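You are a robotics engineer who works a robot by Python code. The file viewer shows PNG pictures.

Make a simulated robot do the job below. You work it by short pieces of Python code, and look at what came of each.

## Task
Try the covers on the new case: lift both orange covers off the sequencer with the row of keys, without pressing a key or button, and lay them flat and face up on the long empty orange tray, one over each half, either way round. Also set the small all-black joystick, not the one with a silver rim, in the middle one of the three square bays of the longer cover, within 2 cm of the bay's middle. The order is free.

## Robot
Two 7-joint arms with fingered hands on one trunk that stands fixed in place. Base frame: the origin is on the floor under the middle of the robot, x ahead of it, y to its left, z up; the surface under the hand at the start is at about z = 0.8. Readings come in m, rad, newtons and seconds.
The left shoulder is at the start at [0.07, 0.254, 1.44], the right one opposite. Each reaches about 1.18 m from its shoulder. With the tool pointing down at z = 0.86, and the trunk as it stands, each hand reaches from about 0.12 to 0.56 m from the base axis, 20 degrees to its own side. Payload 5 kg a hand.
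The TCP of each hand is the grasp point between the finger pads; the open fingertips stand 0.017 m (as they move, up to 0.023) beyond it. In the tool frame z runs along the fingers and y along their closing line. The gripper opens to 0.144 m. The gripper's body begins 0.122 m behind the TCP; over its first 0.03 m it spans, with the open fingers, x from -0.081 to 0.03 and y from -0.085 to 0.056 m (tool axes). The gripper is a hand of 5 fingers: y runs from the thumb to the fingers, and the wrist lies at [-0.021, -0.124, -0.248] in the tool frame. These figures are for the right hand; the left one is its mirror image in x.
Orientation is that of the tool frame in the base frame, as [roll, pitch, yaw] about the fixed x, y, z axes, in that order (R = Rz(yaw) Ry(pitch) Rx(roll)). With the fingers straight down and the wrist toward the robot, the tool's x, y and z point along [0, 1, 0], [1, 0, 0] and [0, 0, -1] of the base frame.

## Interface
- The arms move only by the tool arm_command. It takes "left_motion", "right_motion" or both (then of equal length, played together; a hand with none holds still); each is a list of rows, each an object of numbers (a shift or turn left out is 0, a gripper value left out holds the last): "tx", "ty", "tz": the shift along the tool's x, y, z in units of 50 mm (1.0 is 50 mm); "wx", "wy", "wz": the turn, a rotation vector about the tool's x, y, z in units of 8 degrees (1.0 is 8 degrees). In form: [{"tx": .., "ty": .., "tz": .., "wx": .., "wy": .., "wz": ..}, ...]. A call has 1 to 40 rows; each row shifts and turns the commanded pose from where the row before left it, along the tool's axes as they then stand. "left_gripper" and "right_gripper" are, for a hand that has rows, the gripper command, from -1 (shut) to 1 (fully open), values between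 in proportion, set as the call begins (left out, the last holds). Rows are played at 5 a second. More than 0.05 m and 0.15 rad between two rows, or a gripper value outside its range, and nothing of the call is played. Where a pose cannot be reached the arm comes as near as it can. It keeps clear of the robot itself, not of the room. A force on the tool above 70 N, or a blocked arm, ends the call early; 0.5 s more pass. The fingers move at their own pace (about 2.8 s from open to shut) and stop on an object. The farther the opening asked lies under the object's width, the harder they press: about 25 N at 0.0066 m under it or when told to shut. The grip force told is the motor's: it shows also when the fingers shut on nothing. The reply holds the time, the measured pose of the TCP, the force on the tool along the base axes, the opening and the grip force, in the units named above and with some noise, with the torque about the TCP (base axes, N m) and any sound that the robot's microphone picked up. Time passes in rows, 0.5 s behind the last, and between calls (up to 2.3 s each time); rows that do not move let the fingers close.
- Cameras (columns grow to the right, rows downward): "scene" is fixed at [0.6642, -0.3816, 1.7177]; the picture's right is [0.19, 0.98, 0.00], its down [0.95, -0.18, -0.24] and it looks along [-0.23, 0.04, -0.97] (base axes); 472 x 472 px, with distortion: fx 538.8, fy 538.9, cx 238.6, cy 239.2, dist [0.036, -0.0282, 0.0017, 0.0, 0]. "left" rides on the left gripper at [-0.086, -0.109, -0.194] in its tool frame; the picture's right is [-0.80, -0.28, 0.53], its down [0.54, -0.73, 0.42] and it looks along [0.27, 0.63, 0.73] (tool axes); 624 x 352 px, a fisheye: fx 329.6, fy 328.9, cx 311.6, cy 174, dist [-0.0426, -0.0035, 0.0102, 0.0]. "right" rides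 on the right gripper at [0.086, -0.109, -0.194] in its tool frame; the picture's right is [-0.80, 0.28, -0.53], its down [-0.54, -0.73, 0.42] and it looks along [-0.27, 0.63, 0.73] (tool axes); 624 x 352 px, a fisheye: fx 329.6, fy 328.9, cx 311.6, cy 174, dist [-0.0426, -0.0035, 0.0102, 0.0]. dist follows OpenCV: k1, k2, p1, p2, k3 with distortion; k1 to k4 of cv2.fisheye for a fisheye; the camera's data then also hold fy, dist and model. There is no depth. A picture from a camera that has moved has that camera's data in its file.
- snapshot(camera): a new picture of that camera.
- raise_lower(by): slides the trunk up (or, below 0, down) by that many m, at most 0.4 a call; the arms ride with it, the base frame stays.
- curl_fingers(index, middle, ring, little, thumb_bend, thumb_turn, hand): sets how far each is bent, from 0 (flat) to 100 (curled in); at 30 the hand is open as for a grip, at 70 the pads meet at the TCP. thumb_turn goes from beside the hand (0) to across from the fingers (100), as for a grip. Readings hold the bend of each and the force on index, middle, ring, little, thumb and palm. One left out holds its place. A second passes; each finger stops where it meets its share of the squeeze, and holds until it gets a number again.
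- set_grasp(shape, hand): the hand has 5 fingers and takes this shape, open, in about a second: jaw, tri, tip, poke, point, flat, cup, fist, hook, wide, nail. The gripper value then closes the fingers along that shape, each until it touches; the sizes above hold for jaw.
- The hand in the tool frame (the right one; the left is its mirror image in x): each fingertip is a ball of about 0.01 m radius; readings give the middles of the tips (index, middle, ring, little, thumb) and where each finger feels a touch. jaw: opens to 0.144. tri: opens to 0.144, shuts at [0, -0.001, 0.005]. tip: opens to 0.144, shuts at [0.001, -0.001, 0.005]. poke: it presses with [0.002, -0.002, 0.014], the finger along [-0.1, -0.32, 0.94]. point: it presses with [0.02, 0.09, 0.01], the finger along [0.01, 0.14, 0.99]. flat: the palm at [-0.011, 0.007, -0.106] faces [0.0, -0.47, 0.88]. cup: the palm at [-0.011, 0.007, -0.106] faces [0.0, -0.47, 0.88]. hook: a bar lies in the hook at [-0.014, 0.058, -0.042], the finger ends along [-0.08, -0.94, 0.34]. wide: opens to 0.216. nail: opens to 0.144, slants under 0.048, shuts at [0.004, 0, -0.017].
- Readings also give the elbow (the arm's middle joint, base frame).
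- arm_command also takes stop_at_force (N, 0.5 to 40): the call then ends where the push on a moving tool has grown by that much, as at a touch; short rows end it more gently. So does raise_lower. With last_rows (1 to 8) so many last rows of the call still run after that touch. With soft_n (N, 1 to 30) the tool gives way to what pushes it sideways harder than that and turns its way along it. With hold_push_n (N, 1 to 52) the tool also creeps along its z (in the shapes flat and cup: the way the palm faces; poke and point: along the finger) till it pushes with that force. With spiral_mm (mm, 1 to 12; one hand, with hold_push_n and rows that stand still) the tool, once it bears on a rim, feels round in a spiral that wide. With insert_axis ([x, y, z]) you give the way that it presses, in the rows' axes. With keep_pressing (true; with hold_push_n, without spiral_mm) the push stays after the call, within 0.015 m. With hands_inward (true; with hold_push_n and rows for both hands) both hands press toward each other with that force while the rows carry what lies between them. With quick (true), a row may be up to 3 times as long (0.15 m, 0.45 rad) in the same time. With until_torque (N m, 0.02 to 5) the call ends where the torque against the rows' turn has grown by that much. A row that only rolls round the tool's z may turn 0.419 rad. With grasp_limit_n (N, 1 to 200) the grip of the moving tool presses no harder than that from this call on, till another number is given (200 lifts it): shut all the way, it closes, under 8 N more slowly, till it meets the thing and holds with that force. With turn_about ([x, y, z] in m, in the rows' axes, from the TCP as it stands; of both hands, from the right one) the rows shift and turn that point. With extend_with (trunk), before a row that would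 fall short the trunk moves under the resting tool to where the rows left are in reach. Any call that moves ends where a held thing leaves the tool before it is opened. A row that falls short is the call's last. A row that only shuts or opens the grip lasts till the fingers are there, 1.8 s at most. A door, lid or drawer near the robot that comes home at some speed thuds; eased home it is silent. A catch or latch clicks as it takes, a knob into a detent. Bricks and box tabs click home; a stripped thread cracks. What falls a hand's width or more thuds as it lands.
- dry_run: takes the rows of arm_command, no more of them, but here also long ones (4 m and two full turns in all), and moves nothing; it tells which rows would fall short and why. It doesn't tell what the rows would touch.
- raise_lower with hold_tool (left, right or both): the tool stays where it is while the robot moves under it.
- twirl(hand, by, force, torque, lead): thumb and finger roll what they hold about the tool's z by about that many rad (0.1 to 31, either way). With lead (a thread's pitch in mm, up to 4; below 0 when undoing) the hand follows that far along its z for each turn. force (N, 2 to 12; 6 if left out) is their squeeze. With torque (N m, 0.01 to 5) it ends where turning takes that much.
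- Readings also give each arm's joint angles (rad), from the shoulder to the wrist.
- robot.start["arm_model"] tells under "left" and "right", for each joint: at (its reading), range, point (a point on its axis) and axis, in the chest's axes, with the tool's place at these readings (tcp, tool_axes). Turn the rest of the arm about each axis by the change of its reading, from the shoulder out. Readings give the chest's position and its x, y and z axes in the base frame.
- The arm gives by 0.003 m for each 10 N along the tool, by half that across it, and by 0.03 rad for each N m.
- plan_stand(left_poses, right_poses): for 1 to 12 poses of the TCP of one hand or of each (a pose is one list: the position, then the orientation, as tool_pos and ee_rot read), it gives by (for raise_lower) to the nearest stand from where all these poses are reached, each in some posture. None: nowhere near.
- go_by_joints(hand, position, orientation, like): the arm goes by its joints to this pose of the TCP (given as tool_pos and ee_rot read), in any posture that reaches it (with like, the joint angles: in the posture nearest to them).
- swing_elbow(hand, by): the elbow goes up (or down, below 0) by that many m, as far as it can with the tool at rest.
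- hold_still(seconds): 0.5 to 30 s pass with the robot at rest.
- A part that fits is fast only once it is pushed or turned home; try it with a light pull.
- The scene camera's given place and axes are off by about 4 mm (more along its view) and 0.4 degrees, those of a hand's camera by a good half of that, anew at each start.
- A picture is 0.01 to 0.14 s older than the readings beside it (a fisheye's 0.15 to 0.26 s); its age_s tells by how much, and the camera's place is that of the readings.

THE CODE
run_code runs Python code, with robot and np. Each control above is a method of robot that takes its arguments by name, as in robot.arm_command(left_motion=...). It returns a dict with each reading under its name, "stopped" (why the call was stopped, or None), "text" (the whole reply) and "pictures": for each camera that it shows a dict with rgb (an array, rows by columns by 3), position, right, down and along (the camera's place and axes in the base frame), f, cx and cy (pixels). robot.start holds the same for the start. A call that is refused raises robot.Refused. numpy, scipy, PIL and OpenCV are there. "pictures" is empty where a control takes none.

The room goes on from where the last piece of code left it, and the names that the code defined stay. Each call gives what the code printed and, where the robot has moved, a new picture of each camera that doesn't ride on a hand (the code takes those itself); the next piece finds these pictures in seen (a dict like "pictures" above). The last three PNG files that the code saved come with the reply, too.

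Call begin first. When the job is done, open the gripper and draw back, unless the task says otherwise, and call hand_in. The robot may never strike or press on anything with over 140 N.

Request:
begin()

```text
The code runs in /workdir/runs/start0.
clock: 0.0
left_tool_pos: [0.5003, -0.0963, 0.9877]
left_ee_rot: [-3.138, -0.001, 1.57]
left_force: [-1.4, 0.0, -0.3]
left_ft_torque: [-0.01, -0.01, 0.01]
left_opening: 0.1436
left_gripper_force: 0.1
left_shape: jaw
left_bend: [30.0, 30.0, 30.0, 30.0, 30.0, 97.0]
left_finger forces: [0.0, 0.0, 0.0, 0.0, 0.0, 0.0]
left_fingertips: [[-0.0091, 0.0813, 0.0046], [0.0163, 0.0826, 0.0063], [0.0393, 0.0841, 0.0004], [0.0608, 0.0799, -0.0259], [0.0003, -0.0829, 0.0028]]
left_joint angles: [0.093, -0.094, -0.819, 2.157, -0.466, -1.787, 0.606]
left_elbow: [0.1361, 0.1837, 0.9788]
right_tool_pos: [0.5391, -0.5695, 1.0795]
right_ee_rot: [-3.14, 0.002, 1.574]
right_force: [0.1, 0.4, -0.1]
right_ft_torque: [0.0, 0.0, -0.01]
right_opening: 0.1435
right_gripper_force: 0.1
right_shape: jaw
right_bend: [30.0, 30.0, 30.0, 30.0, 30.0, 97.0]
right_finger forces: [0.0, 0.1, 0.0, 0.0, 0.0, 0.0]
right_fingertips: [[0.0095, 0.081, 0.0046], [-0.0162, 0.0819, 0.0053], [-0.0389, 0.0835, -0.0001], [-0.061, 0.0796, -0.0262], [0.0002, -0.0835, 0.0027]]
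right_joint angles: [-0.574, 1.121, 0.59, 2.155, 1.035, -1.129, 0.33]
right_elbow: [-0.0086, -0.6831, 1.2708]
trunk travel left (down, up): [-0.537, 0.403]
chest position: [0.0042, -0.0051, 1.4389]
chest axes: [[1.0, 0.0002, -0.0028], [-0.0002, 1.0, 0.0032], [0.0028, -0.0032, 1.0]]
at 0 s; pictures: scene
```

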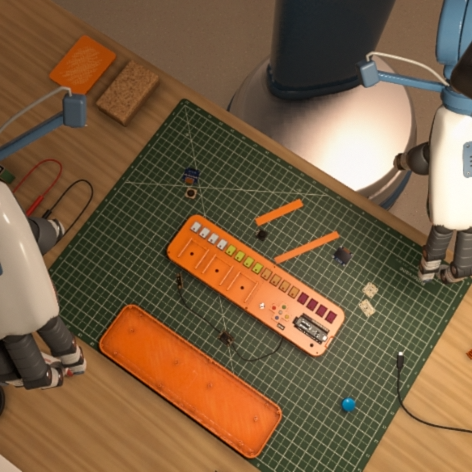

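```python
import cv2, json
from PIL import Image
print(robot.start.keys())
print(robot.start['text'] if 'text' in robot.start else '')
p=robot.start['pictures']['scene']
print({k:v for k,v in p.items() if k!='rgb'})
im=Image.fromarray(p['rgb']); im.resize((1416,1416),Image.LANCZOS).save('scene0.png')
for c in ['left','right']:
    r=robot.snapshot(camera=c)
    q=r['pictures'][c]
    print({k:v for k,v in q.items() if k!='rgb'})
    Image.fromarray(q['rgb']).resize((1248,704),Image.LANCZOS).save(c+'0.png')
print(robot.start['arm_model'])
```

```text
dict_keys(['stopped', 'text', 'clock', 'left_tool_pos', 'left_ee_rot', 'left_force', 'left_ft_torque', 'left_opening', 'left_gripper_force', 'left_shape', 'left_bend', 'left_finger forces', 'left_fingertips', 'left_joint angles', 'left_elbow', 'right_tool_pos', 'right_ee_rot', 'right_force', 'right_ft_torque', 'right_opening', 'right_gripper_force', 'right_shape', 'right_bend', 'right_finger forces', 'right_fingertips', 'right_joint angles', 'right_elbow', 'trunk travel left (down, up)', 'chest position', 'chest axes', 'pictures', 'arm_model'])
clock: 0.0
left_tool_pos: [0.5003, -0.0963, 0.9877]
left_ee_rot: [-3.138, -0.001, 1.57]
left_force: [-1.4, 0.0, -0.3]
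left_ft_torque: [-0.01, -0.01, 0.01]
left_opening: 0.1436
left_gripper_force: 0.1
left_shape: jaw
left_bend: [30.0, 30.0, 30.0, 30.0, 30.0, 97.0]
left_finger forces: [0.0, 0.0, 0.0, 0.0, 0.0, 0.0]
left_fingertips: [[-0.0091, 0.0813, 0.0046], [0.0163, 0.0826, 0.0063], [0.0393, 0.0841, 0.0004], [0.0608, 0.0799, -0.0259], [0.0003, -0.0829, 0.0028]]
left_joint angles: [0.093, -0.094, -0.819, 2.157, -0.466, -1.787, 0.606]
left_elbow: [0.1361, 0.1837, 0.9788]
right_tool_pos: [0.5391, -0.5695, 1.0795]
right_ee_rot: [-3.14, 0.002, 1.574]
right_force: [0.1, 0.4, -0.1]
right_ft_torque: [0.0, 0.0, -0.01]
right_opening: 0.1435
right_gripper_force: 0.1
right_shape: jaw
right_bend: [30.0, 30.0, 30.0, 30.0, 30.0, 97.0]
right_finger forces: [0.0, 0.1, 0.0, 0.0, 0.0, 0.0]
right_fingertips: [[0.0095, 0.081, 0.0046], [-0.0162, 0.0819, 0.0053], [-0.0389, 0.0835, -0.0001], [-0.061, 0.0796, -0.0262], [0.0002, -0.0835, 0.0027]]
right_joint angles: [-0.574, 1.121, 0.59, 2.155, 1.035, -1.129, 0.33]
right_elbow: [-0.0086, -0.6831, 1.2708]
trunk travel left (down, up): [-0.537, 0.403]
chest position: [0.0042, -0.0051, 1.4389]
chest axes: [[1.0, 0.0002, -0.0028], [-0.0002, 1.0, 0.0032], [0.0028, -0.0032, 1.0]]
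{'position': array([ 0.6642, -0.3816,  1.7177]), 'right': array([0.1879, 0.9822, 0.    ]), 'down': array([ 0.9539, -0.1825, -0.2381]), 'along': array([-0.2339,  0.0447, -0.9712]), 'f': 538.8, 'cx': 238.6, 'cy': 239.2, 'fy': 538.9, 'dist': array([ 0.036 , -0.0282,  0.0017,  0.    ,  0.    ]), 'model': 'radial', 'age_s': 0.087}
{'position': array([ 0.3918, -0.1842,  1.1814]), 'right': array([-0.2839, -0.7961, -0.5343]), 'down': array([-0.7254,  0.5428, -0.4233]), 'along': array([ 0.6271,  0.2674, -0.7316]), 'f': 329.6, 'cx': 311.6, 'cy': 174.0, 'fy': 328.9, 'dist': array([-0.0426, -0.0035,  0.0102,  0.    ]), 'model': 'fisheye', 'age_s': 0.172}
{'position': array([ 0.4293, -0.4844,  1.2737]), 'right': array([ 0.2861, -0.7957,  0.5338]), 'down': array([-0.7254, -0.5438, -0.4219]), 'along': array([ 0.6261, -0.2665, -0.7328]), 'f': 329.6, 'cx': 311.6, 'cy': 174.0, 'fy': 328.9, 'dist': array([-0.0426, -0.0035,  0.0102,  0.    ]), 'model': 'fisheye', 'age_s': 0.185}
{'left': {'at': [0.09163, -0.09442, -0.81856, 2.15635, -0.466, -1.78722, 0.60493], 'range': [[-1.15192, 2.96706], [-0.40143, 2.56563], [-2.56563, 2.56563], [0.03491, 2.51327], [-2.86234, 2.86234], [-2.00713, 2.00713], [-3.00197, 3.00197]], 'point': [[0.066, 0.1763, 0.0001], [0.066, 0.2583, -0.0002], [0.0792, 0.2446, -0.1393], [0.1336, 0.1872, -0.4591], [0.2199, 0.094, -0.3943], [0.3696, -0.0681, -0.2003], [0.4029, -0.0683, -0.2441]], 'axis': [[0.0, -1.0, 0.0032], [0.9955, 0.0003, 0.0944], [-0.0939, 0.0974, 0.9908], [-0.733, -0.6802, -0.0026], [-0.5096, 0.5516, -0.6603], [-0.4523, -0.8246, -0.3398], [-0.6054, 0.0042, 0.7959]], 'slides': [False, False, False, False, False, False, False], 'tcp': [0.495, -0.0907, -0.4478], 'tool_axes': [[-0.0003, 1.0, -0.0054], [1.0, 0.0003, 0.0045], [0.0045, -0.0054, -1.0]]}, 'right':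 {'at': [-0.57509, 1.12033, 0.58905, 2.15496, 1.03428, -1.1294, 0.33022], 'range': [[-1.15192, 2.96706], [-0.40143, 2.56563], [-2.56563, 2.56563], [0.03491, 2.51327], [-2.86234, 2.86234], [-2.00713, 2.00713], [-3.00197, 3.00197]], 'point': [[0.066, -0.1671, 0.0012], [0.066, -0.2491, 0.0014], [0.0329, -0.3757, -0.0496], [-0.0103, -0.6795, -0.1695], [0.1314, -0.6698, -0.1564], [0.4073, -0.5831, -0.1047], [0.4406, -0.5833, -0.1484]], 'axis': [[0.0, -1.0, 0.0032], [-0.8407, 0.0017, 0.5416], [-0.2358, -0.9014, -0.3631], [-0.0617, -0.359, 0.9313], [0.9391, 0.2953, 0.1761], [0.2591, -0.9445, 0.2019], [0.6055, -0.004, -0.7959]], 'slides': [False, False, False, False, False, False, False], 'tcp': [0.5327, -0.5631, -0.3524], 'tool_axes': [[-0.0011, 1.0, -0.0059], [1.0, 0.0011, 0.0046], [0.0046, -0.0059, -1.0]]}}
at 0 s; pictures: scene0.png, left0.png, right0.png
```

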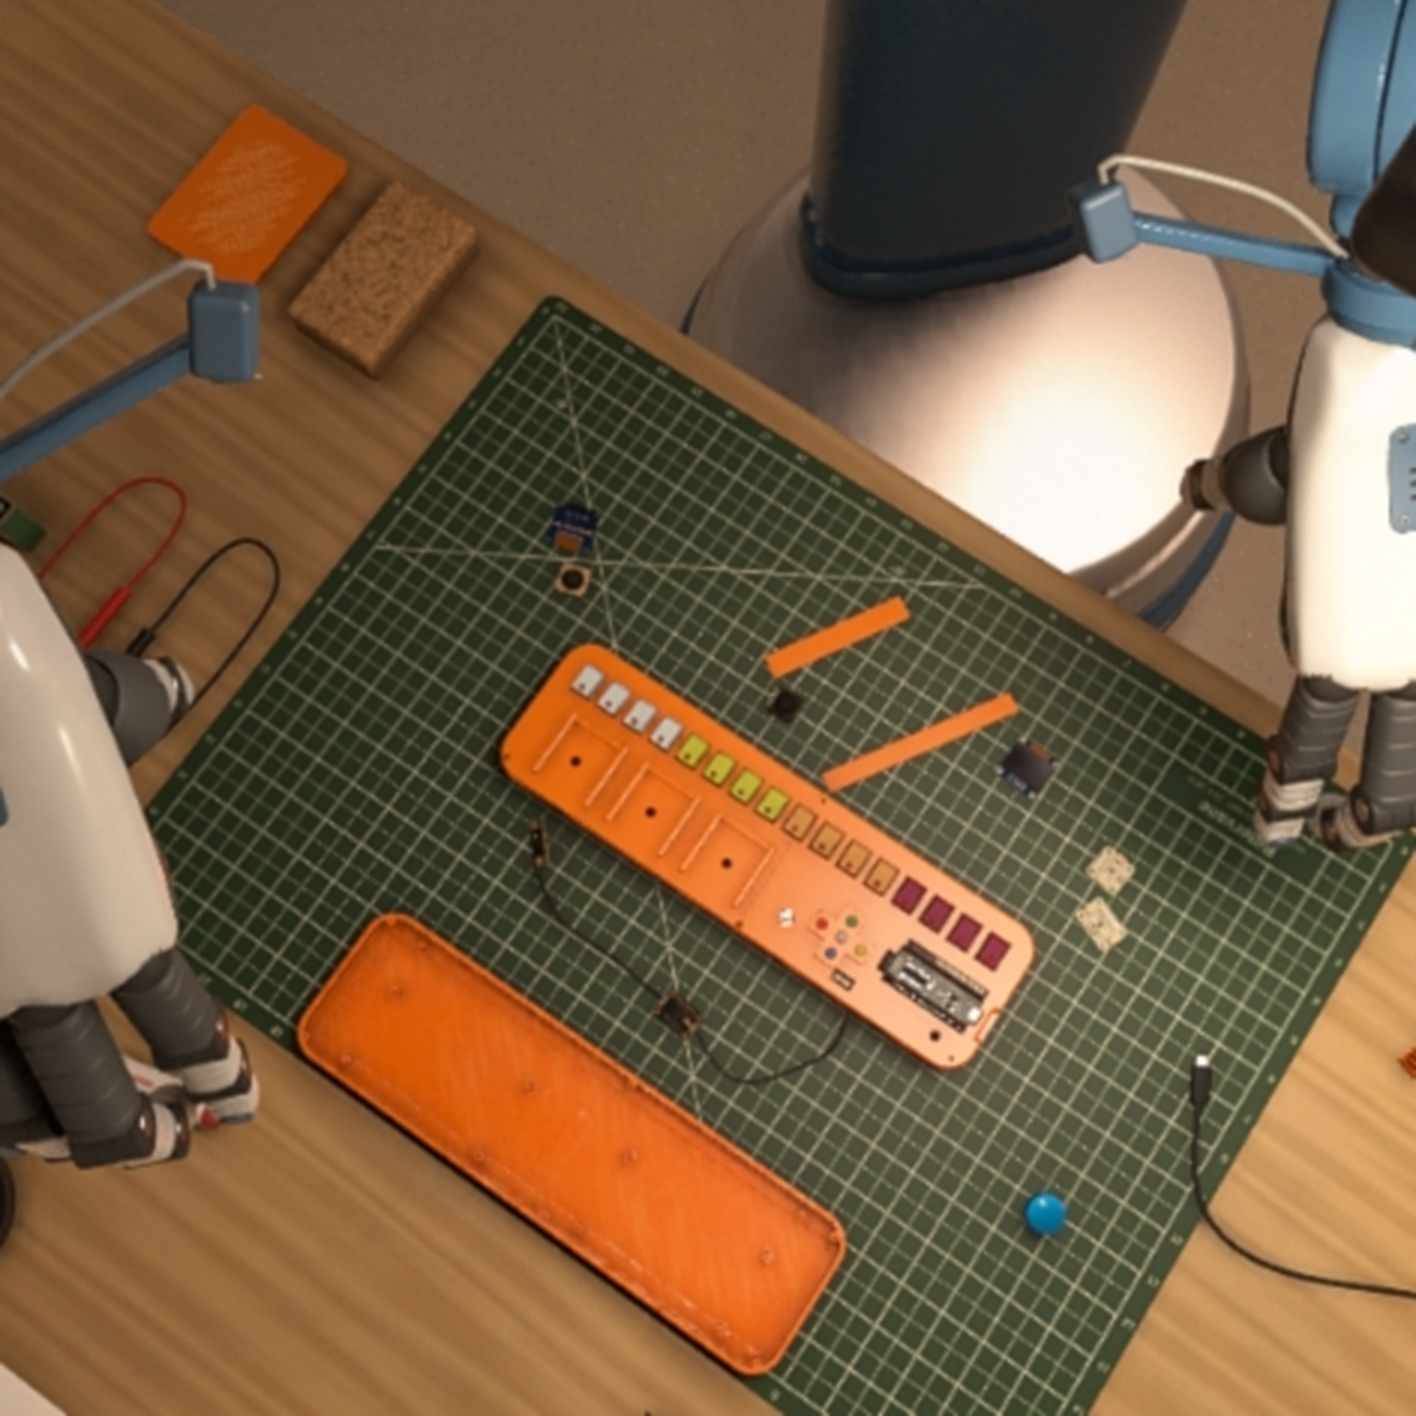

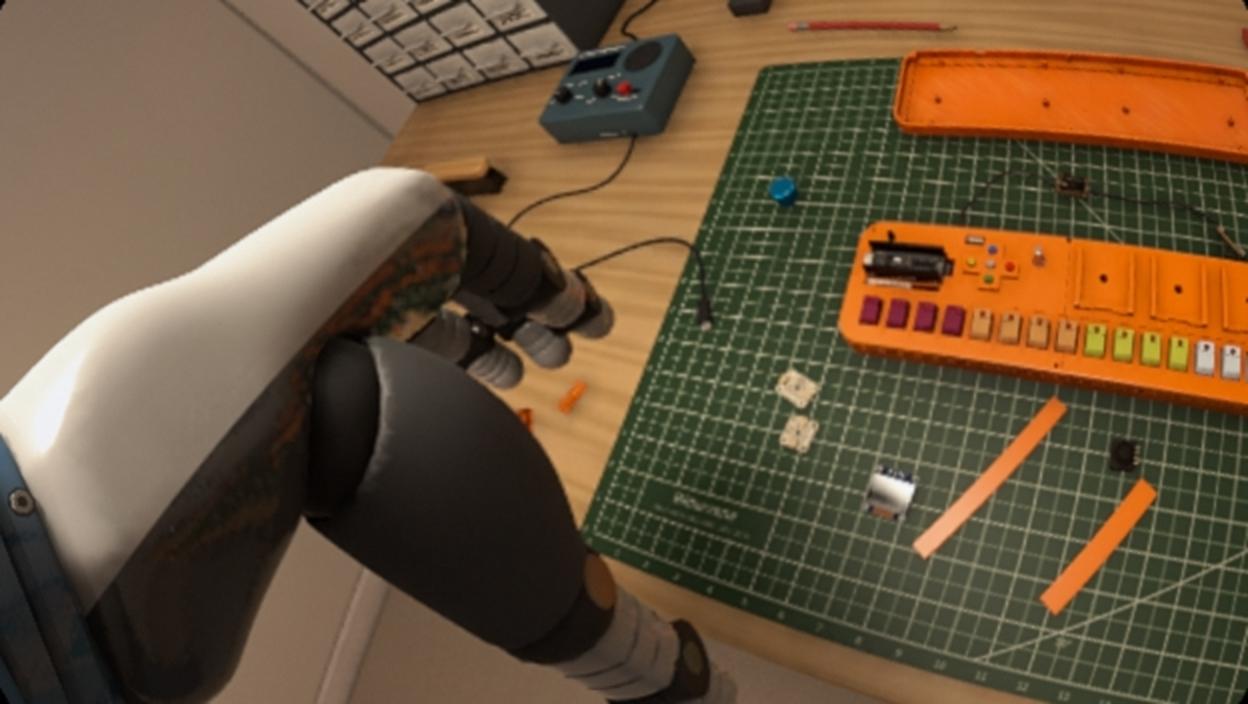

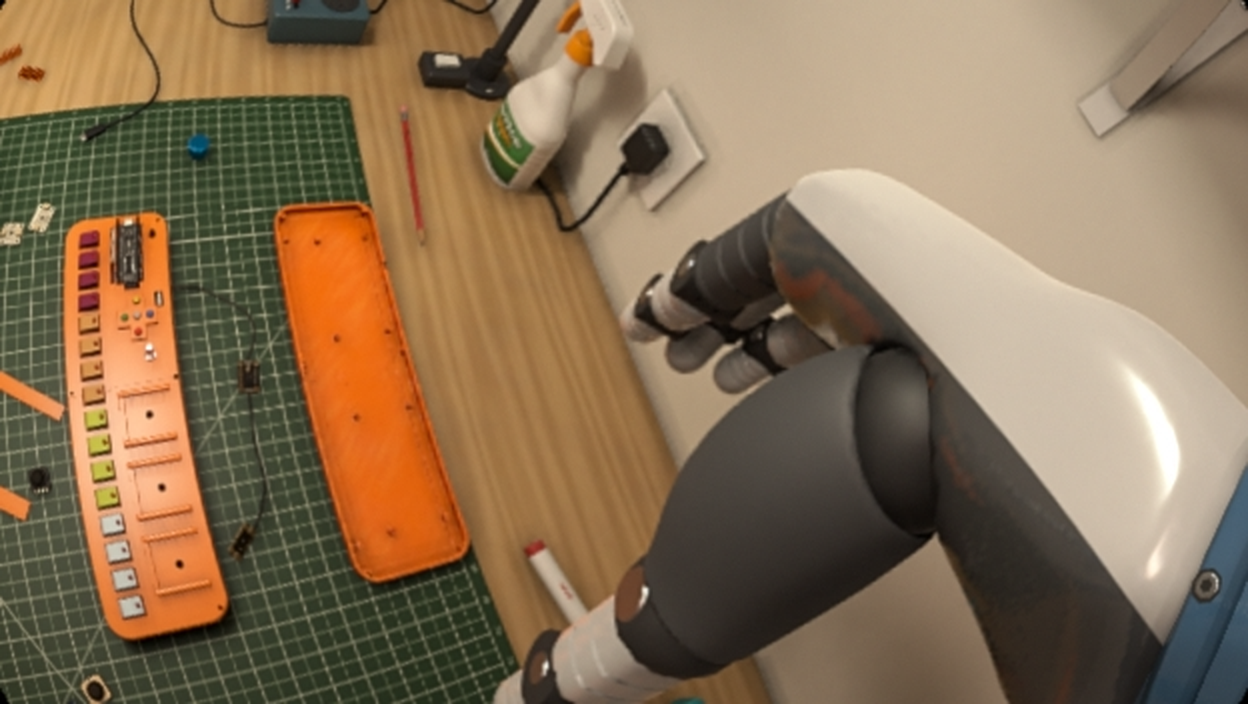

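```python
from scipy.spatial.transform import Rotation as Rot
def ray(p,u,v):
    K=np.array([[p['f'],0,p['cx']],[0,p['fy'],p['cy']],[0,0,1.]])
    pt=np.array([[[u,v]]],float)
    if p['model']=='fisheye':
        n=cv2.fisheye.undistortPoints(pt,K,np.array(p['dist'],float).reshape(4,1))[0,0]
    else:
        n=cv2.undistortPoints(pt,K,np.array(p['dist'],float))[0,0]
    d=n[0]*np.array(p['right'])+n[1]*np.array(p['down'])+np.array(p['along'])
    return np.array(p['position']),d/np.linalg.norm(d)
def onz(p,u,v,z):
    o,d=ray(p,u,v); return o+d*(z-o[2])/d[2]
def proj(p,X):
    X=np.atleast_2d(np.array(X,float))-np.array(p['position'])
    c=np.stack([X@np.array(p['right']),X@np.array(p['down']),X@np.array(p['along'])],1)
    K=np.array([[p['f'],0,p['cx']],[0,p['fy'],p['cy']],[0,0,1.]])
    if p['model']=='fisheye':
        r=np.hypot(c[:,0],c[:,1]); th=np.arctan2(r,c[:,2]); k=p['dist']
        td=th*(1+k[0]*th**2+k[1]*th**4+k[2]*th**6+k[3]*th**8)
        s=td/np.maximum(r,1e-9)
        return np.stack([p['f']*c[:,0]*s+p['cx'],p['fy']*c[:,1]*s+p['cy']],1)
    uv,_=cv2.projectPoints(c.reshape(-1,1,3),np.zeros(3),np.zeros(3),K,np.array(p['dist'],float))
    return uv.reshape(-1,2)
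def tri(obs):
    A=np.zeros((3,3));b=np.zeros(3);rs=[]
    for p,u,v in obs:
        o,d=ray(p,u,v);M=np.eye(3)-np.outer(d,d);A+=M;b+=M@o;rs.append((o,M))
    X=np.linalg.solve(A,b)
    return X,[round(float(np.linalg.norm(M@(X-o))),4) for o,M in rs]
def crop(p,x0,y0,x1,y1,s,name,grid=10):
    im=Image.fromarray(p['rgb'][y0:y1,x0:x1]).resize(((x1-x0)*s,(y1-y0)*s),Image.BICUBIC)
    a=np.array(im).copy()
    if grid:
        for x in range((x0//grid+1)*grid,x1,grid):
            X=int((x-x0+.5)*s); cv2.line(a,(X,0),(X,8),(255,255,255),1); 
            if x%(2*grid)==0: cv2.putText(a,str(x),(X-12,22),0,0.4,(255,255,255),1)
        for y in range((y0//grid+1)*grid,y1,grid):
            Y=int((y-y0+.5)*s); cv2.line(a,(0,Y),(8,Y),(255,255,255),1)
            if y%(2*grid)==0: cv2.putText(a,str(y),(10,Y+4),0,0.4,(255,255,255),1)
    Image.fromarray(a).save(name)
S0=robot.start['pictures']['scene']
L0=robot.snapshot(camera='left')['pictures']['left']
R0=robot.snapshot(camera='right')['pictures']['right']
crop(S0,155,195,365,375,6,'a.png')
crop(L0,410,90,624,250,6,'b.png')
crop(R0,0,90,250,340,5,'c.png')
```

```text
at 0 s; pictures: a.png, b.png, c.png
```

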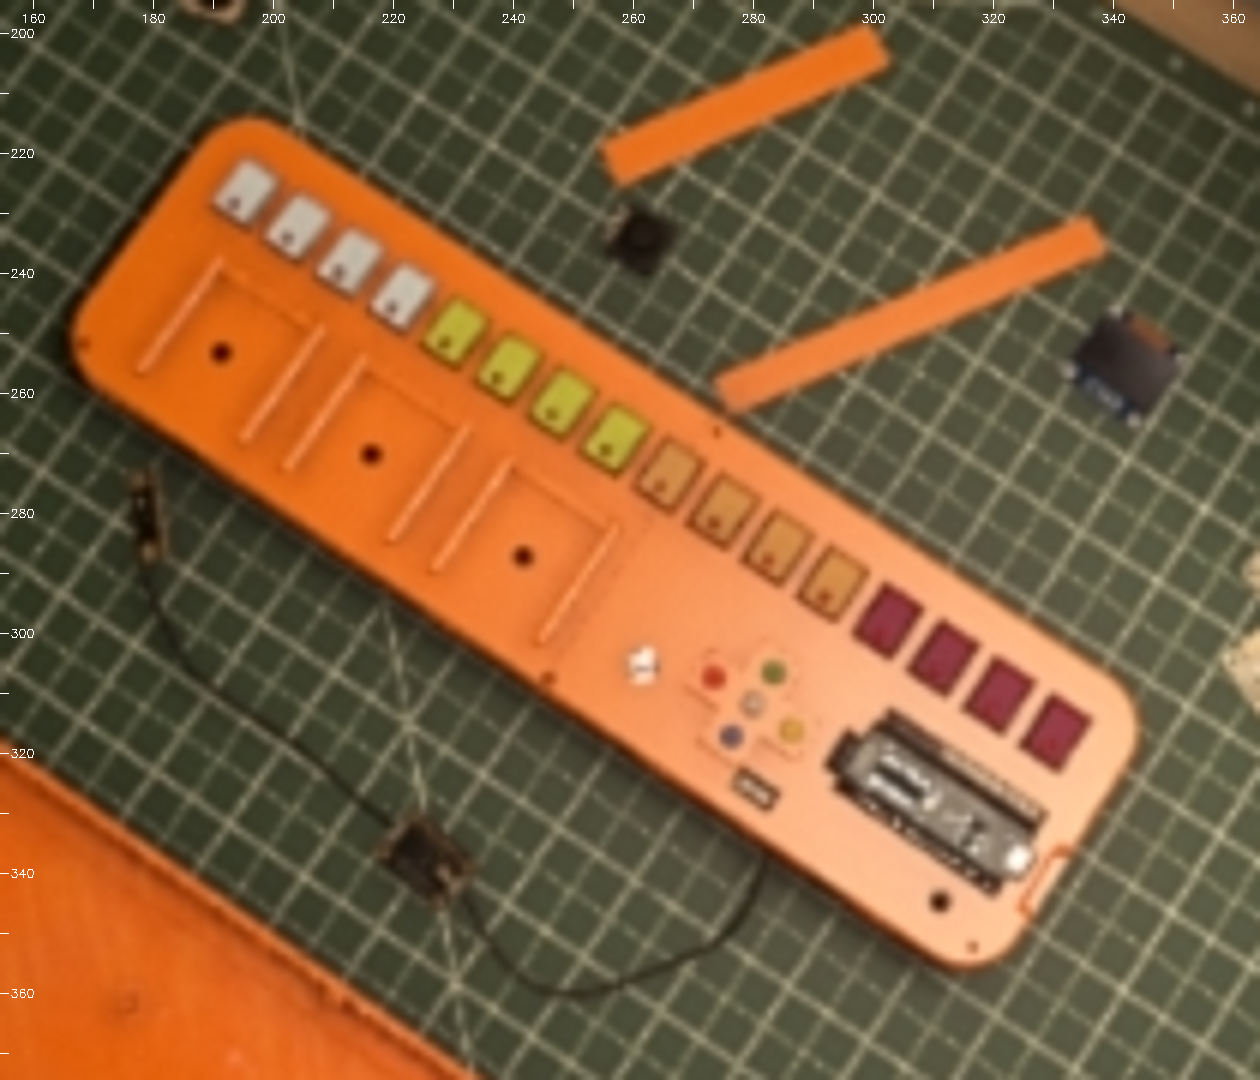

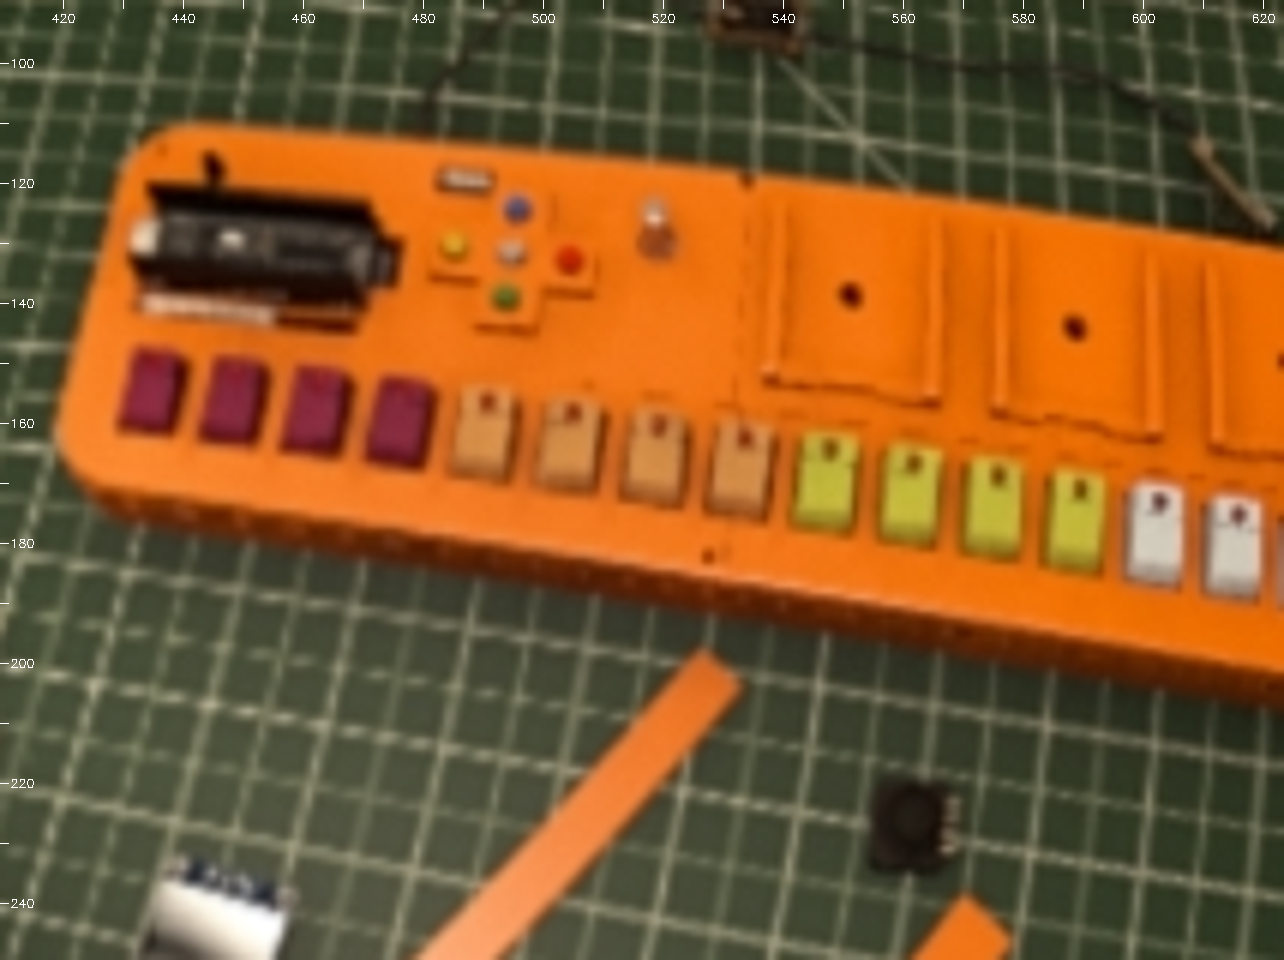

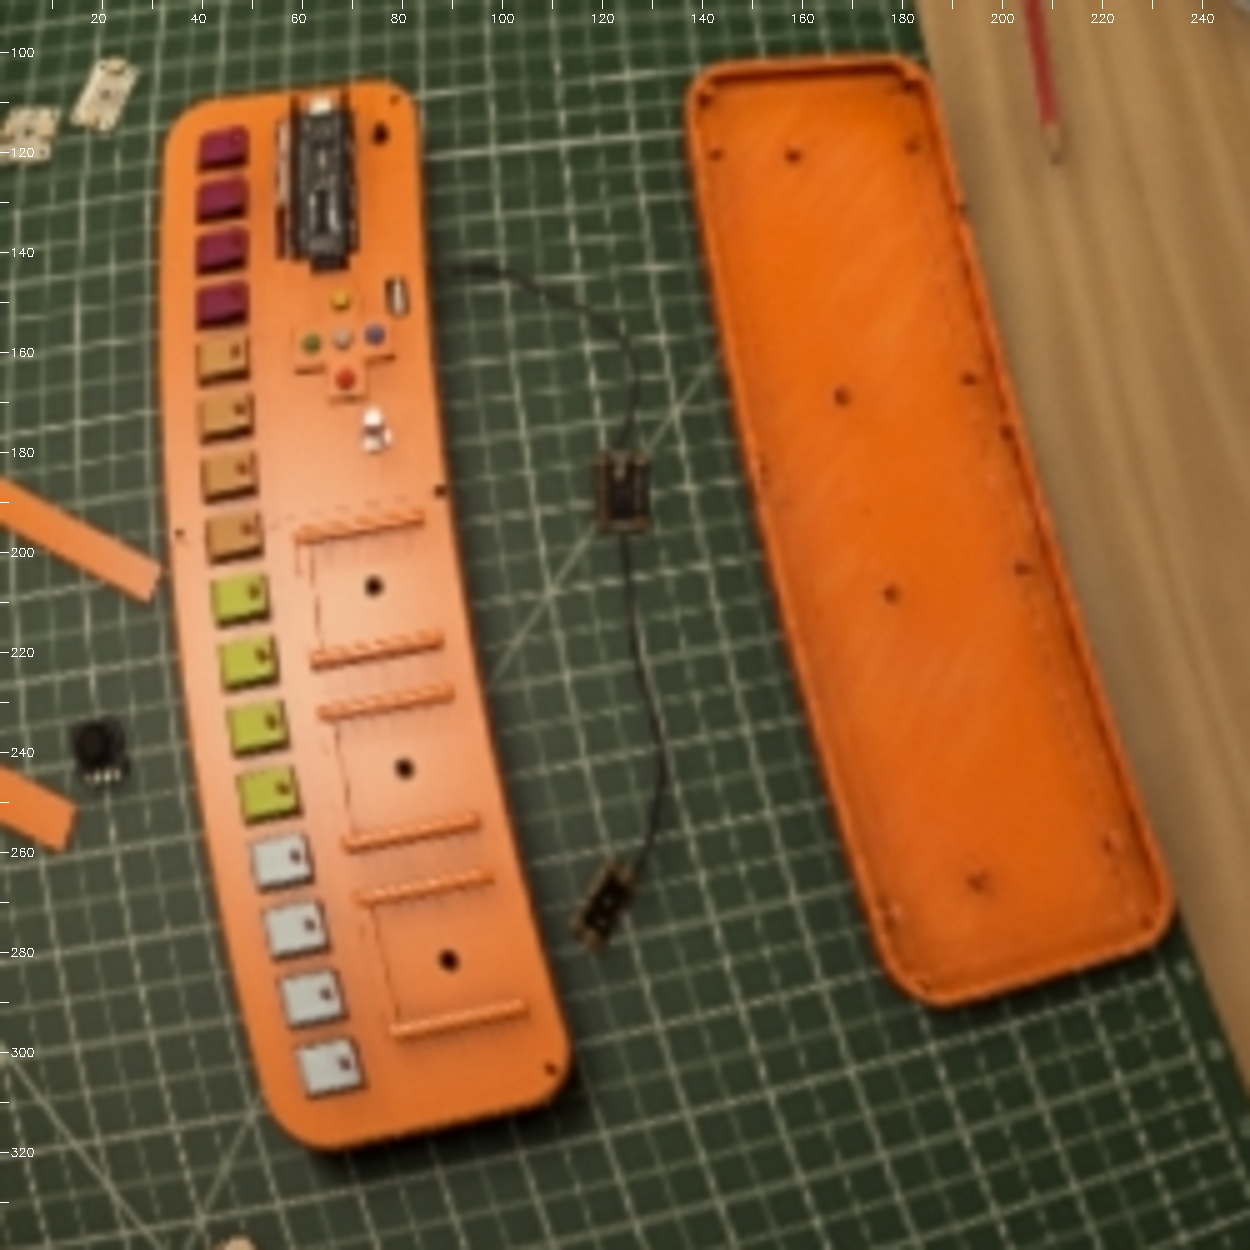

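```python
np.set_printoptions(precision=4,suppress=True,linewidth=160)
F={'h1':[(S0,191.3,253.3),(R0,89.4,281.6)],
'h2':[(S0,216.2,270.2),(L0,588.5,144),(R0,80.5,243.3)],
'h3':[(S0,241.5,287.2),(L0,551,138.6),(R0,74.3,206.8)],
'joy':[(S0,261.3,234.5),(L0,561.5,226.5),(R0,18.5,238.5)],
'screwmidfar':[(S0,245.7,307.7),(L0,533.8,119.5),(R0,87.5,187.8)],
'screwmidnear':[(S0,273.8,266.5),(L0,527.5,182),(R0,35.5,196.3)],
'screwL':[(S0,316.5,352.3),(L0,436.3,114.3),(R0,78.5,109.5)],
'screwR':[(S0,168.3,251.8),(R0,109.6,303.5)],
'red':[(S0,273.3,307.5),(L0,504.3,132.7),(R0,68.5,165.3)],
'green':[(S0,283.3,306.5),(L0,493.7,139),(R0,61.8,158.2)],
'strip':[(S0,273.5,257.5),(L0,533.3,203),(R0,30,210)],
'strip2':[(S0,254,219),(L0,578,246),(R0,12.7,260)],
}
P={}
for k,v in F.items():
    X,e=tri(v);P[k]=X;print(k,X,e)
crop(S0,90,295,300,465,6,'a.png')
```

```text
h1 [ 0.4547 -0.4218  0.8168] [0.0029, 0.0029]
h2 [ 0.4934 -0.3855  0.8268] [0.0027, 0.0026, 0.0046]
h3 [ 0.5296 -0.3491  0.8274] [0.0028, 0.0027, 0.0046]
joy [ 0.442  -0.2976  0.8104] [0.0033, 0.0022, 0.0051]
screwmidfar [ 0.5642 -0.3489  0.8272] [0.0028, 0.0025, 0.0046]
screwmidnear [ 0.505  -0.2894  0.8269] [0.0029, 0.0029, 0.005]
screwL [ 0.6555 -0.2501  0.8277] [0.0033, 0.0025, 0.0049]
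screwR [ 0.4448 -0.4599  0.816 ] [0.0029, 0.0029]
red [ 0.5723 -0.3041  0.8306] [0.0033, 0.0026, 0.005]
green [ 0.5739 -0.2878  0.8308] [0.0031, 0.0025, 0.0048]
strip [ 0.4862 -0.2855  0.8068] [0.0021, 0.0027, 0.0045]
strip2 [ 0.4112 -0.3043  0.8044] [0.0026, 0.0026, 0.0047]
at 0 s; pictures: a.png
```

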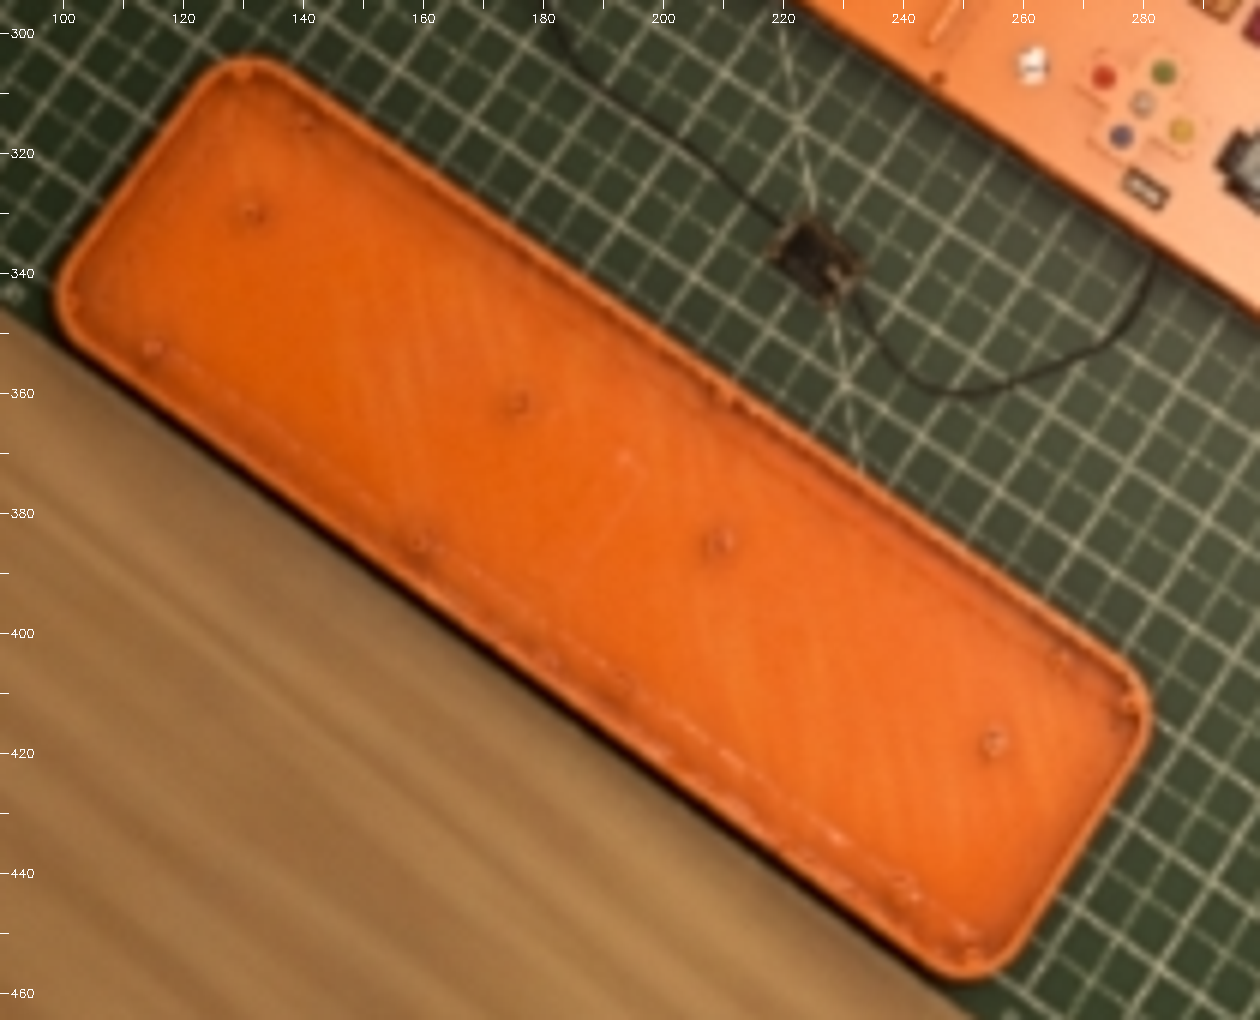

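```python
import pickle
state={'r':robot.start}
def upd(r):
    state['r']=r; return r
def pose(h,r=None):
    r=r or state['r']
    return np.array(r[h+'_tool_pos'],float),Rot.from_euler('xyz',r[h+'_ee_rot']).as_matrix()
def Rdown(yaw_deg,pitch=0,roll=0):
    # yaw: ee yaw (90 = wrist toward the robot). pitch>0: fingers lean toward +tool y ; roll about tool y
    R=Rot.from_euler('xyz',[np.pi,0,np.radians(yaw_deg)]).as_matrix()
    return R@Rot.from_rotvec([-np.radians(pitch),0,0]).as_matrix()@Rot.from_rotvec([0,np.radians(roll),0]).as_matrix()
def mkrows(p0,R0_,p1,R1,step=0.03,astep=0.1,n=None):
    dp=np.array(p1)-p0; rv=Rot.from_matrix(R0_.T@R1).as_rotvec()
    n=n or max(1,int(np.ceil(max(np.linalg.norm(dp)/step,np.linalg.norm(rv)/astep))))
    rows=[];R=R0_.copy()
    for i in range(n):
        t=R.T@(dp/n)/0.05; w=rv/n/np.radians(8)
        rows.append(dict(tx=float(t[0]),ty=float(t[1]),tz=float(t[2]),wx=float(w[0]),wy=float(w[1]),wz=float(w[2])))
        R=R@Rot.from_rotvec(rv/n).as_matrix()
    return rows
def brief(h,r=None):
    r=r or state['r']
    print(h,'t',r.get('clock'),'pos',r[h+'_tool_pos'],'rot',np.round(np.degrees(r[h+'_ee_rot']),1),'F',r[h+'_force'],'T',r[h+'_ft_torque'],'open',r[h+'_opening'],'gf',r[h+'_gripper_force'],'ff',r[h+'_finger forces'],'stop',r['stopped'])
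    for l in r['text'].split('\n'):
        if 'sound' in l.lower() or 'heard' in l.lower(): print('   ',l)
def move(h,p1,R1=None,step=0.03,astep=0.1,grip=None,quiet=False,**kw):
    p0,R0_=pose(h)
    if R1 is None:R1=R0_
    rows=mkrows(p0,R0_,p1,R1,step,astep)
    while rows:
        a={h+'_motion':rows[:40]};rows=rows[40:]
        if grip is not None:a[h+'_gripper']=grip
        r=upd(robot.arm_command(**a,**kw))
        if r['stopped']:break
    if not quiet: brief(h)
    return r
def dry(h,p1,R1):
    p0,R0_=pose(h)
    r=robot.dry_run(**{h+'_motion':mkrows(p0,R0_,p1,R1,0.04,0.13)[:40]});print(r['text'])
views=[]
def snap(c,name=None,s=2,wait=True):
    if wait: upd(robot.hold_still(seconds=0.5))
    r=robot.snapshot(camera=c);q=r['pictures'][c]
    q['cam']=c
    if c!='scene': q['tp'],q['tR']=pose(c)
    views.append(q)
    if name: Image.fromarray(q['rgb']).resize((q['rgb'].shape[1]*s,q['rgb'].shape[0]*s),Image.BICUBIC).save(name)
    return q
for q,c in ((L0,'left'),(R0,'right')):
    q['cam']=c;q['tp'],q['tR']=pose(c);views.append(q)
S0['cam']='scene'
dry('left',[0.52,0.03,1.03],Rdown(70))
dry('right',[0.50,-0.42,1.0],Rdown(45))
print(Rdown(45,30))
```

```text
every row is in reach
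left fingertips at the last pose, as now bent (base frame): [[0.592, -0.006, 1.026], [0.602, 0.018, 1.025], [0.61, 0.039, 1.031], [0.615, 0.061, 1.057], [0.441, 0.059, 1.028]]
every row is in reach
right fingertips at the last pose, as now bent (base frame): [[0.562, -0.47, 0.997], [0.545, -0.489, 0.996], [0.53, -0.506, 1.002], [0.512, -0.519, 1.028], [0.44, -0.361, 0.999]]
[[ 0.7071  0.6124  0.3536]
 [ 0.7071 -0.6124 -0.3536]
 [ 0.      0.5    -0.866 ]]
at 0 s; pictures: scene
```

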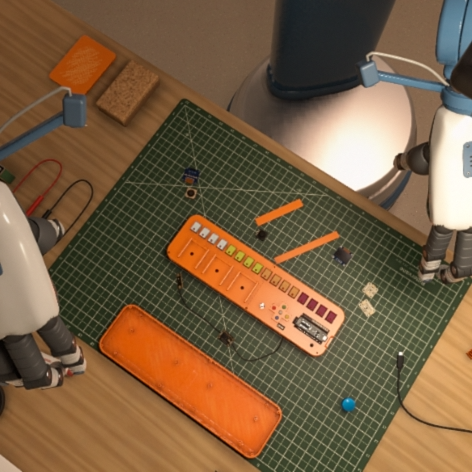

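```python
move('left',[0.50,0.02,1.03],Rdown(60))
L1=snap('left','a.png')
move('right',[0.50,-0.45,1.0],Rdown(45))
R1=snap('right','b.png')
print(state['r']['text'])
```

```text
left t 2.3 pos [0.4978, 0.0205, 1.0292] rot [179.8  -0.1  60.1] F [-0.8, 0.1, 0.0] T [-0.02, -0.01, -0.02] open 0.1437 gf 0.1 ff [0.1, 0.1, 0.0, 0.0, 0.1, 0.0] stop None
right t 5.4 pos [0.5009, -0.4508, 1.0034] rot [179.9  -0.2  44.9] F [1.2, 0.1, 0.3] T [-0.02, -0.02, -0.01] open 0.1438 gf 0.0 ff [0.0, 0.0, 0.0, 0.0, 0.0, 0.0] stop None
clock: 5.9
left_tool_pos: [0.4978, 0.0203, 1.0291]
left_ee_rot: [3.138, -0.002, 1.049]
left_force: [0.4, -0.4, 0.3]
left_mean force: [-0.23, 0.01, 0.14]
left_ft_torque: [-0.03, -0.01, -0.02]
left_opening: 0.1437
left_gripper_force: 0.0
left_shape: jaw
left_bend: [30.0, 30.0, 30.0, 30.0, 30.0, 97.0]
left_finger forces: [0.1, 0.0, 0.0, 0.0, 0.0, 0.0]
left_fingertips: [[-0.0091, 0.0813, 0.0046], [0.0163, 0.0826, 0.0063], [0.0393, 0.0841, 0.0004], [0.0615, 0.0809, -0.0262], [0.0003, -0.0829, 0.0028]]
left_joint angles: [0.246, 0.326, -0.665, 2.4, 0.26, -1.721, 0.37]
left_elbow: [0.2073, 0.3851, 1.0069]
right_tool_pos: [0.501, -0.4488, 1.0043]
right_ee_rot: [-3.141, -0.004, 0.783]
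right_force: [0.4, -0.3, 0.5]
right_mean force: [0.18, -0.29, -0.18]
right_ft_torque: [0.0, 0.0, 0.02]
right_opening: 0.1438
right_gripper_force: 0.2
right_shape: jaw
right_bend: [30.0, 30.0, 30.0, 30.0, 30.0, 97.0]
right_finger forces: [0.0, 0.1, 0.1, 0.0, 0.1, 0.1]
right_fingertips: [[0.0095, 0.081, 0.0046], [-0.0162, 0.0819, 0.0053], [-0.0389, 0.0835, -0.0001], [-0.0613, 0.0801, -0.0262], [0.0002, -0.0835, 0.0027]]
right_joint angles: [-0.176, 0.941, -0.084, 2.405, 0.281, -1.742, 1.356]
right_elbow: [0.0573, -0.6314, 1.1564]
trunk travel left (down, up): [-0.537, 0.403]
chest position: [0.004, -0.0015, 1.4391]
chest axes: [[1.0, 0.0, -0.0031], [0.0, 1.0, 0.0017], [0.0031, -0.0017, 1.0]]
at 6 s; pictures: scene, a.png, b.png
```

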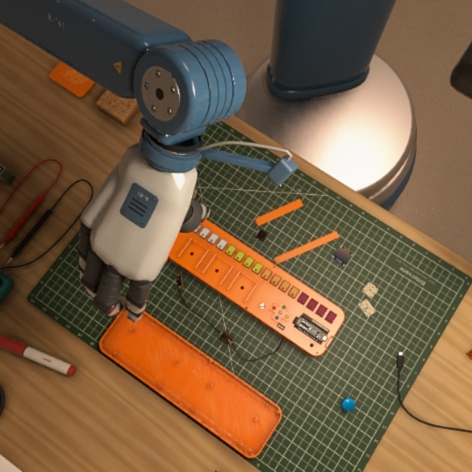

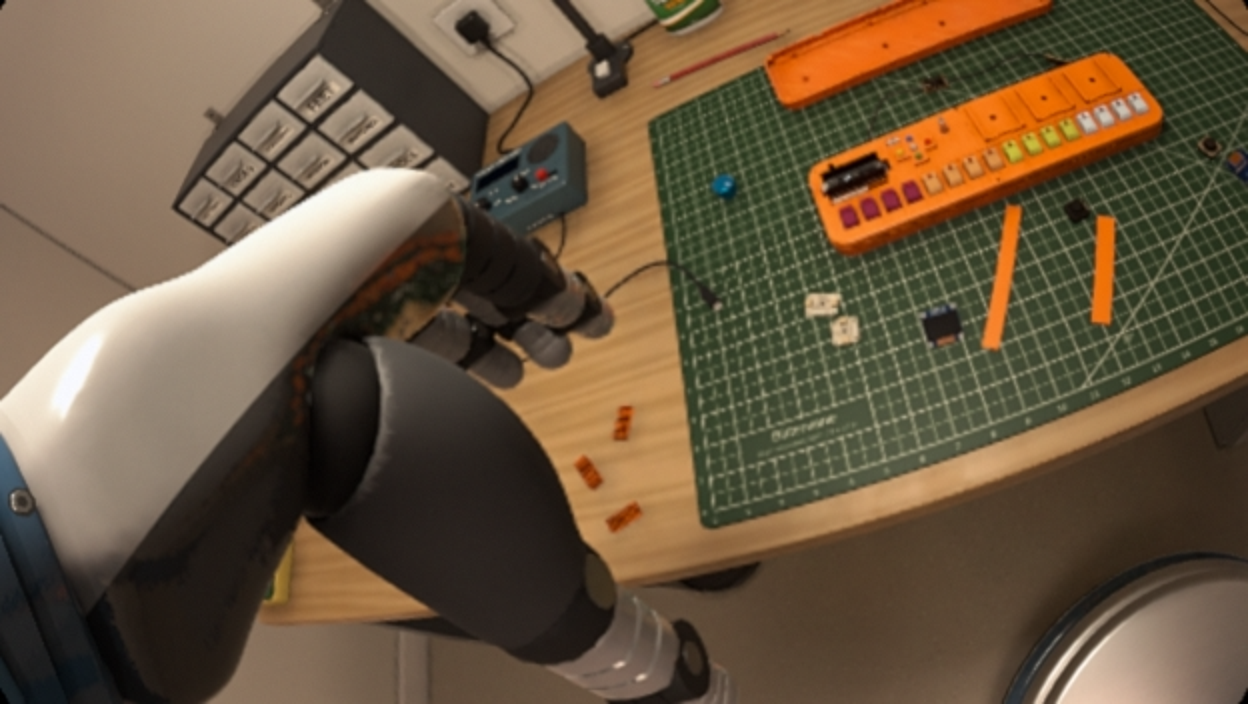

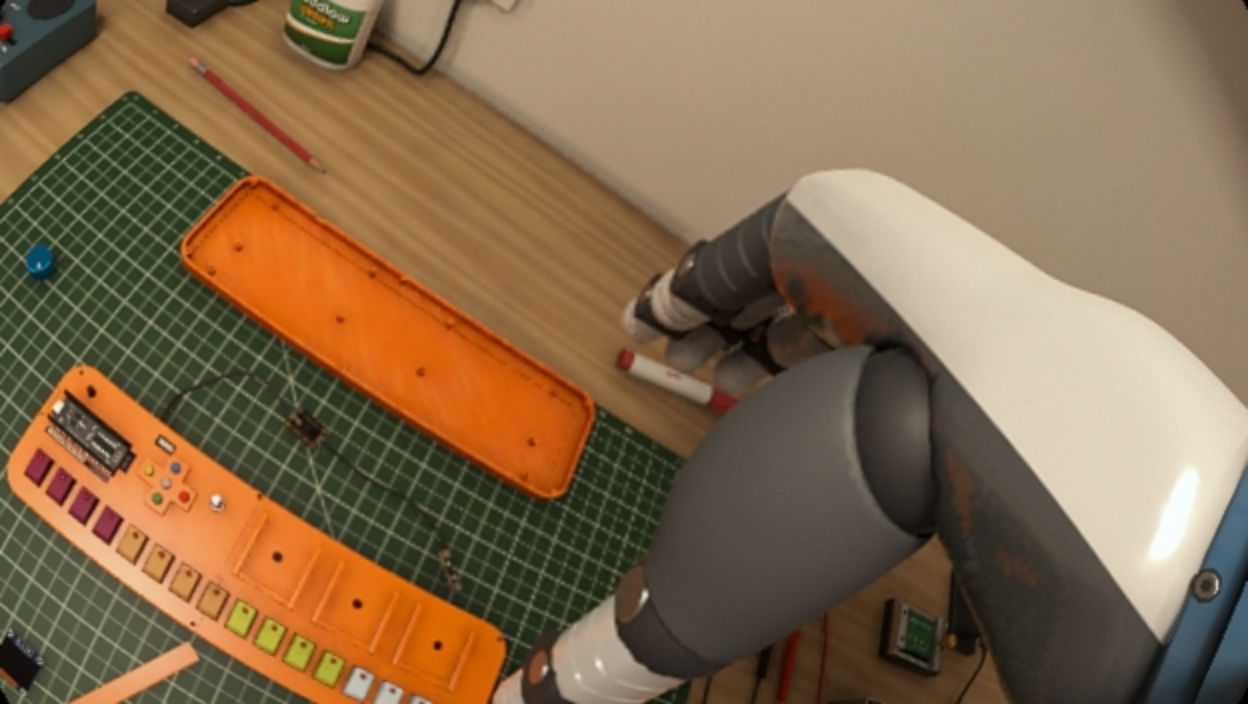

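```python
U=np.array([1,1,0])/np.sqrt(2);W=np.array([1,-1,0])/np.sqrt(2);Z=np.array([0,0,1.])
C=np.array([0.548,-0.338,0])
def T(u,w,z): return C+u*U+w*W+z*Z
def Ti(X): 
    X=np.array(X)-C; return np.stack([X@U,X@W,X@Z],-1)
for k in P: print(k,Ti(P[k]))
print(Ti(pose('right')[0]))
upd(robot.arm_command(right_motion=[{}]*10,right_gripper=-0.8))
dry('right',T(-0.12,0.03,0.93),Rdown(45,50))
move('right',T(-0.12,0.03,0.95),Rdown(45,25))
R2=snap('right','a.png')
move('right',T(-0.12,0.03,0.92),Rdown(45,50))
R3=snap('right','b.png')
L2=snap('left','c.png')
print(state['r']['right_elbow'],state['r']['right_joint angles'])
```

```text
h1 [-0.1252 -0.0067  0.8168]
h2 [-0.0722 -0.005   0.8268]
h3 [-0.0208 -0.0051  0.8274]
joy [-0.0464 -0.1035  0.8104]
screwmidfar [0.0038 0.0191 0.8272]
screwmidnear [ 0.004  -0.0648  0.8269]
screwL [0.1381 0.0138 0.8277]
screwR [-0.1592  0.0132  0.816 ]
red [ 0.0412 -0.0067  0.8306]
green [ 0.0538 -0.0172  0.8308]
strip [-0.0066 -0.0808  0.8068]
strip2 [-0.0729 -0.1205  0.8044]
[-0.1116  0.0451  1.0043]
every row is in reach
right fingertips at the last pose, as now bent (base frame): [[0.499, -0.45, 0.937], [0.482, -0.466, 0.938], [0.463, -0.48, 0.942], [0.44, -0.488, 0.955], [0.476, -0.438, 0.911]]
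right t 11.9 pos [0.4821, -0.4433, 0.9486] rot [154.9   0.1  44.7] F [0.0, 0.3, -0.8] T [0.02, 0.02, 0.01] open 0.0154 gf 0.2 ff [0.0, 0.0, 0.0, 0.0, 0.0, 0.1] stop None
right t 13.8 pos [0.4866, -0.4447, 0.9205] rot [129.7   0.1  45. ] F [-0.6, -0.1, 0.6] T [-0.05, -0.04, -0.03] open 0.0154 gf 0.1 ff [0.0, 0.0, 0.1, 0.1, 0.0, 0.0] stop None
[-0.0203, -0.56, 1.0983] [-0.34, 0.761, -0.602, 2.126, -1.159, -1.587, 1.759]
at 15 s; pictures: scene, a.png, b.png, c.png
```

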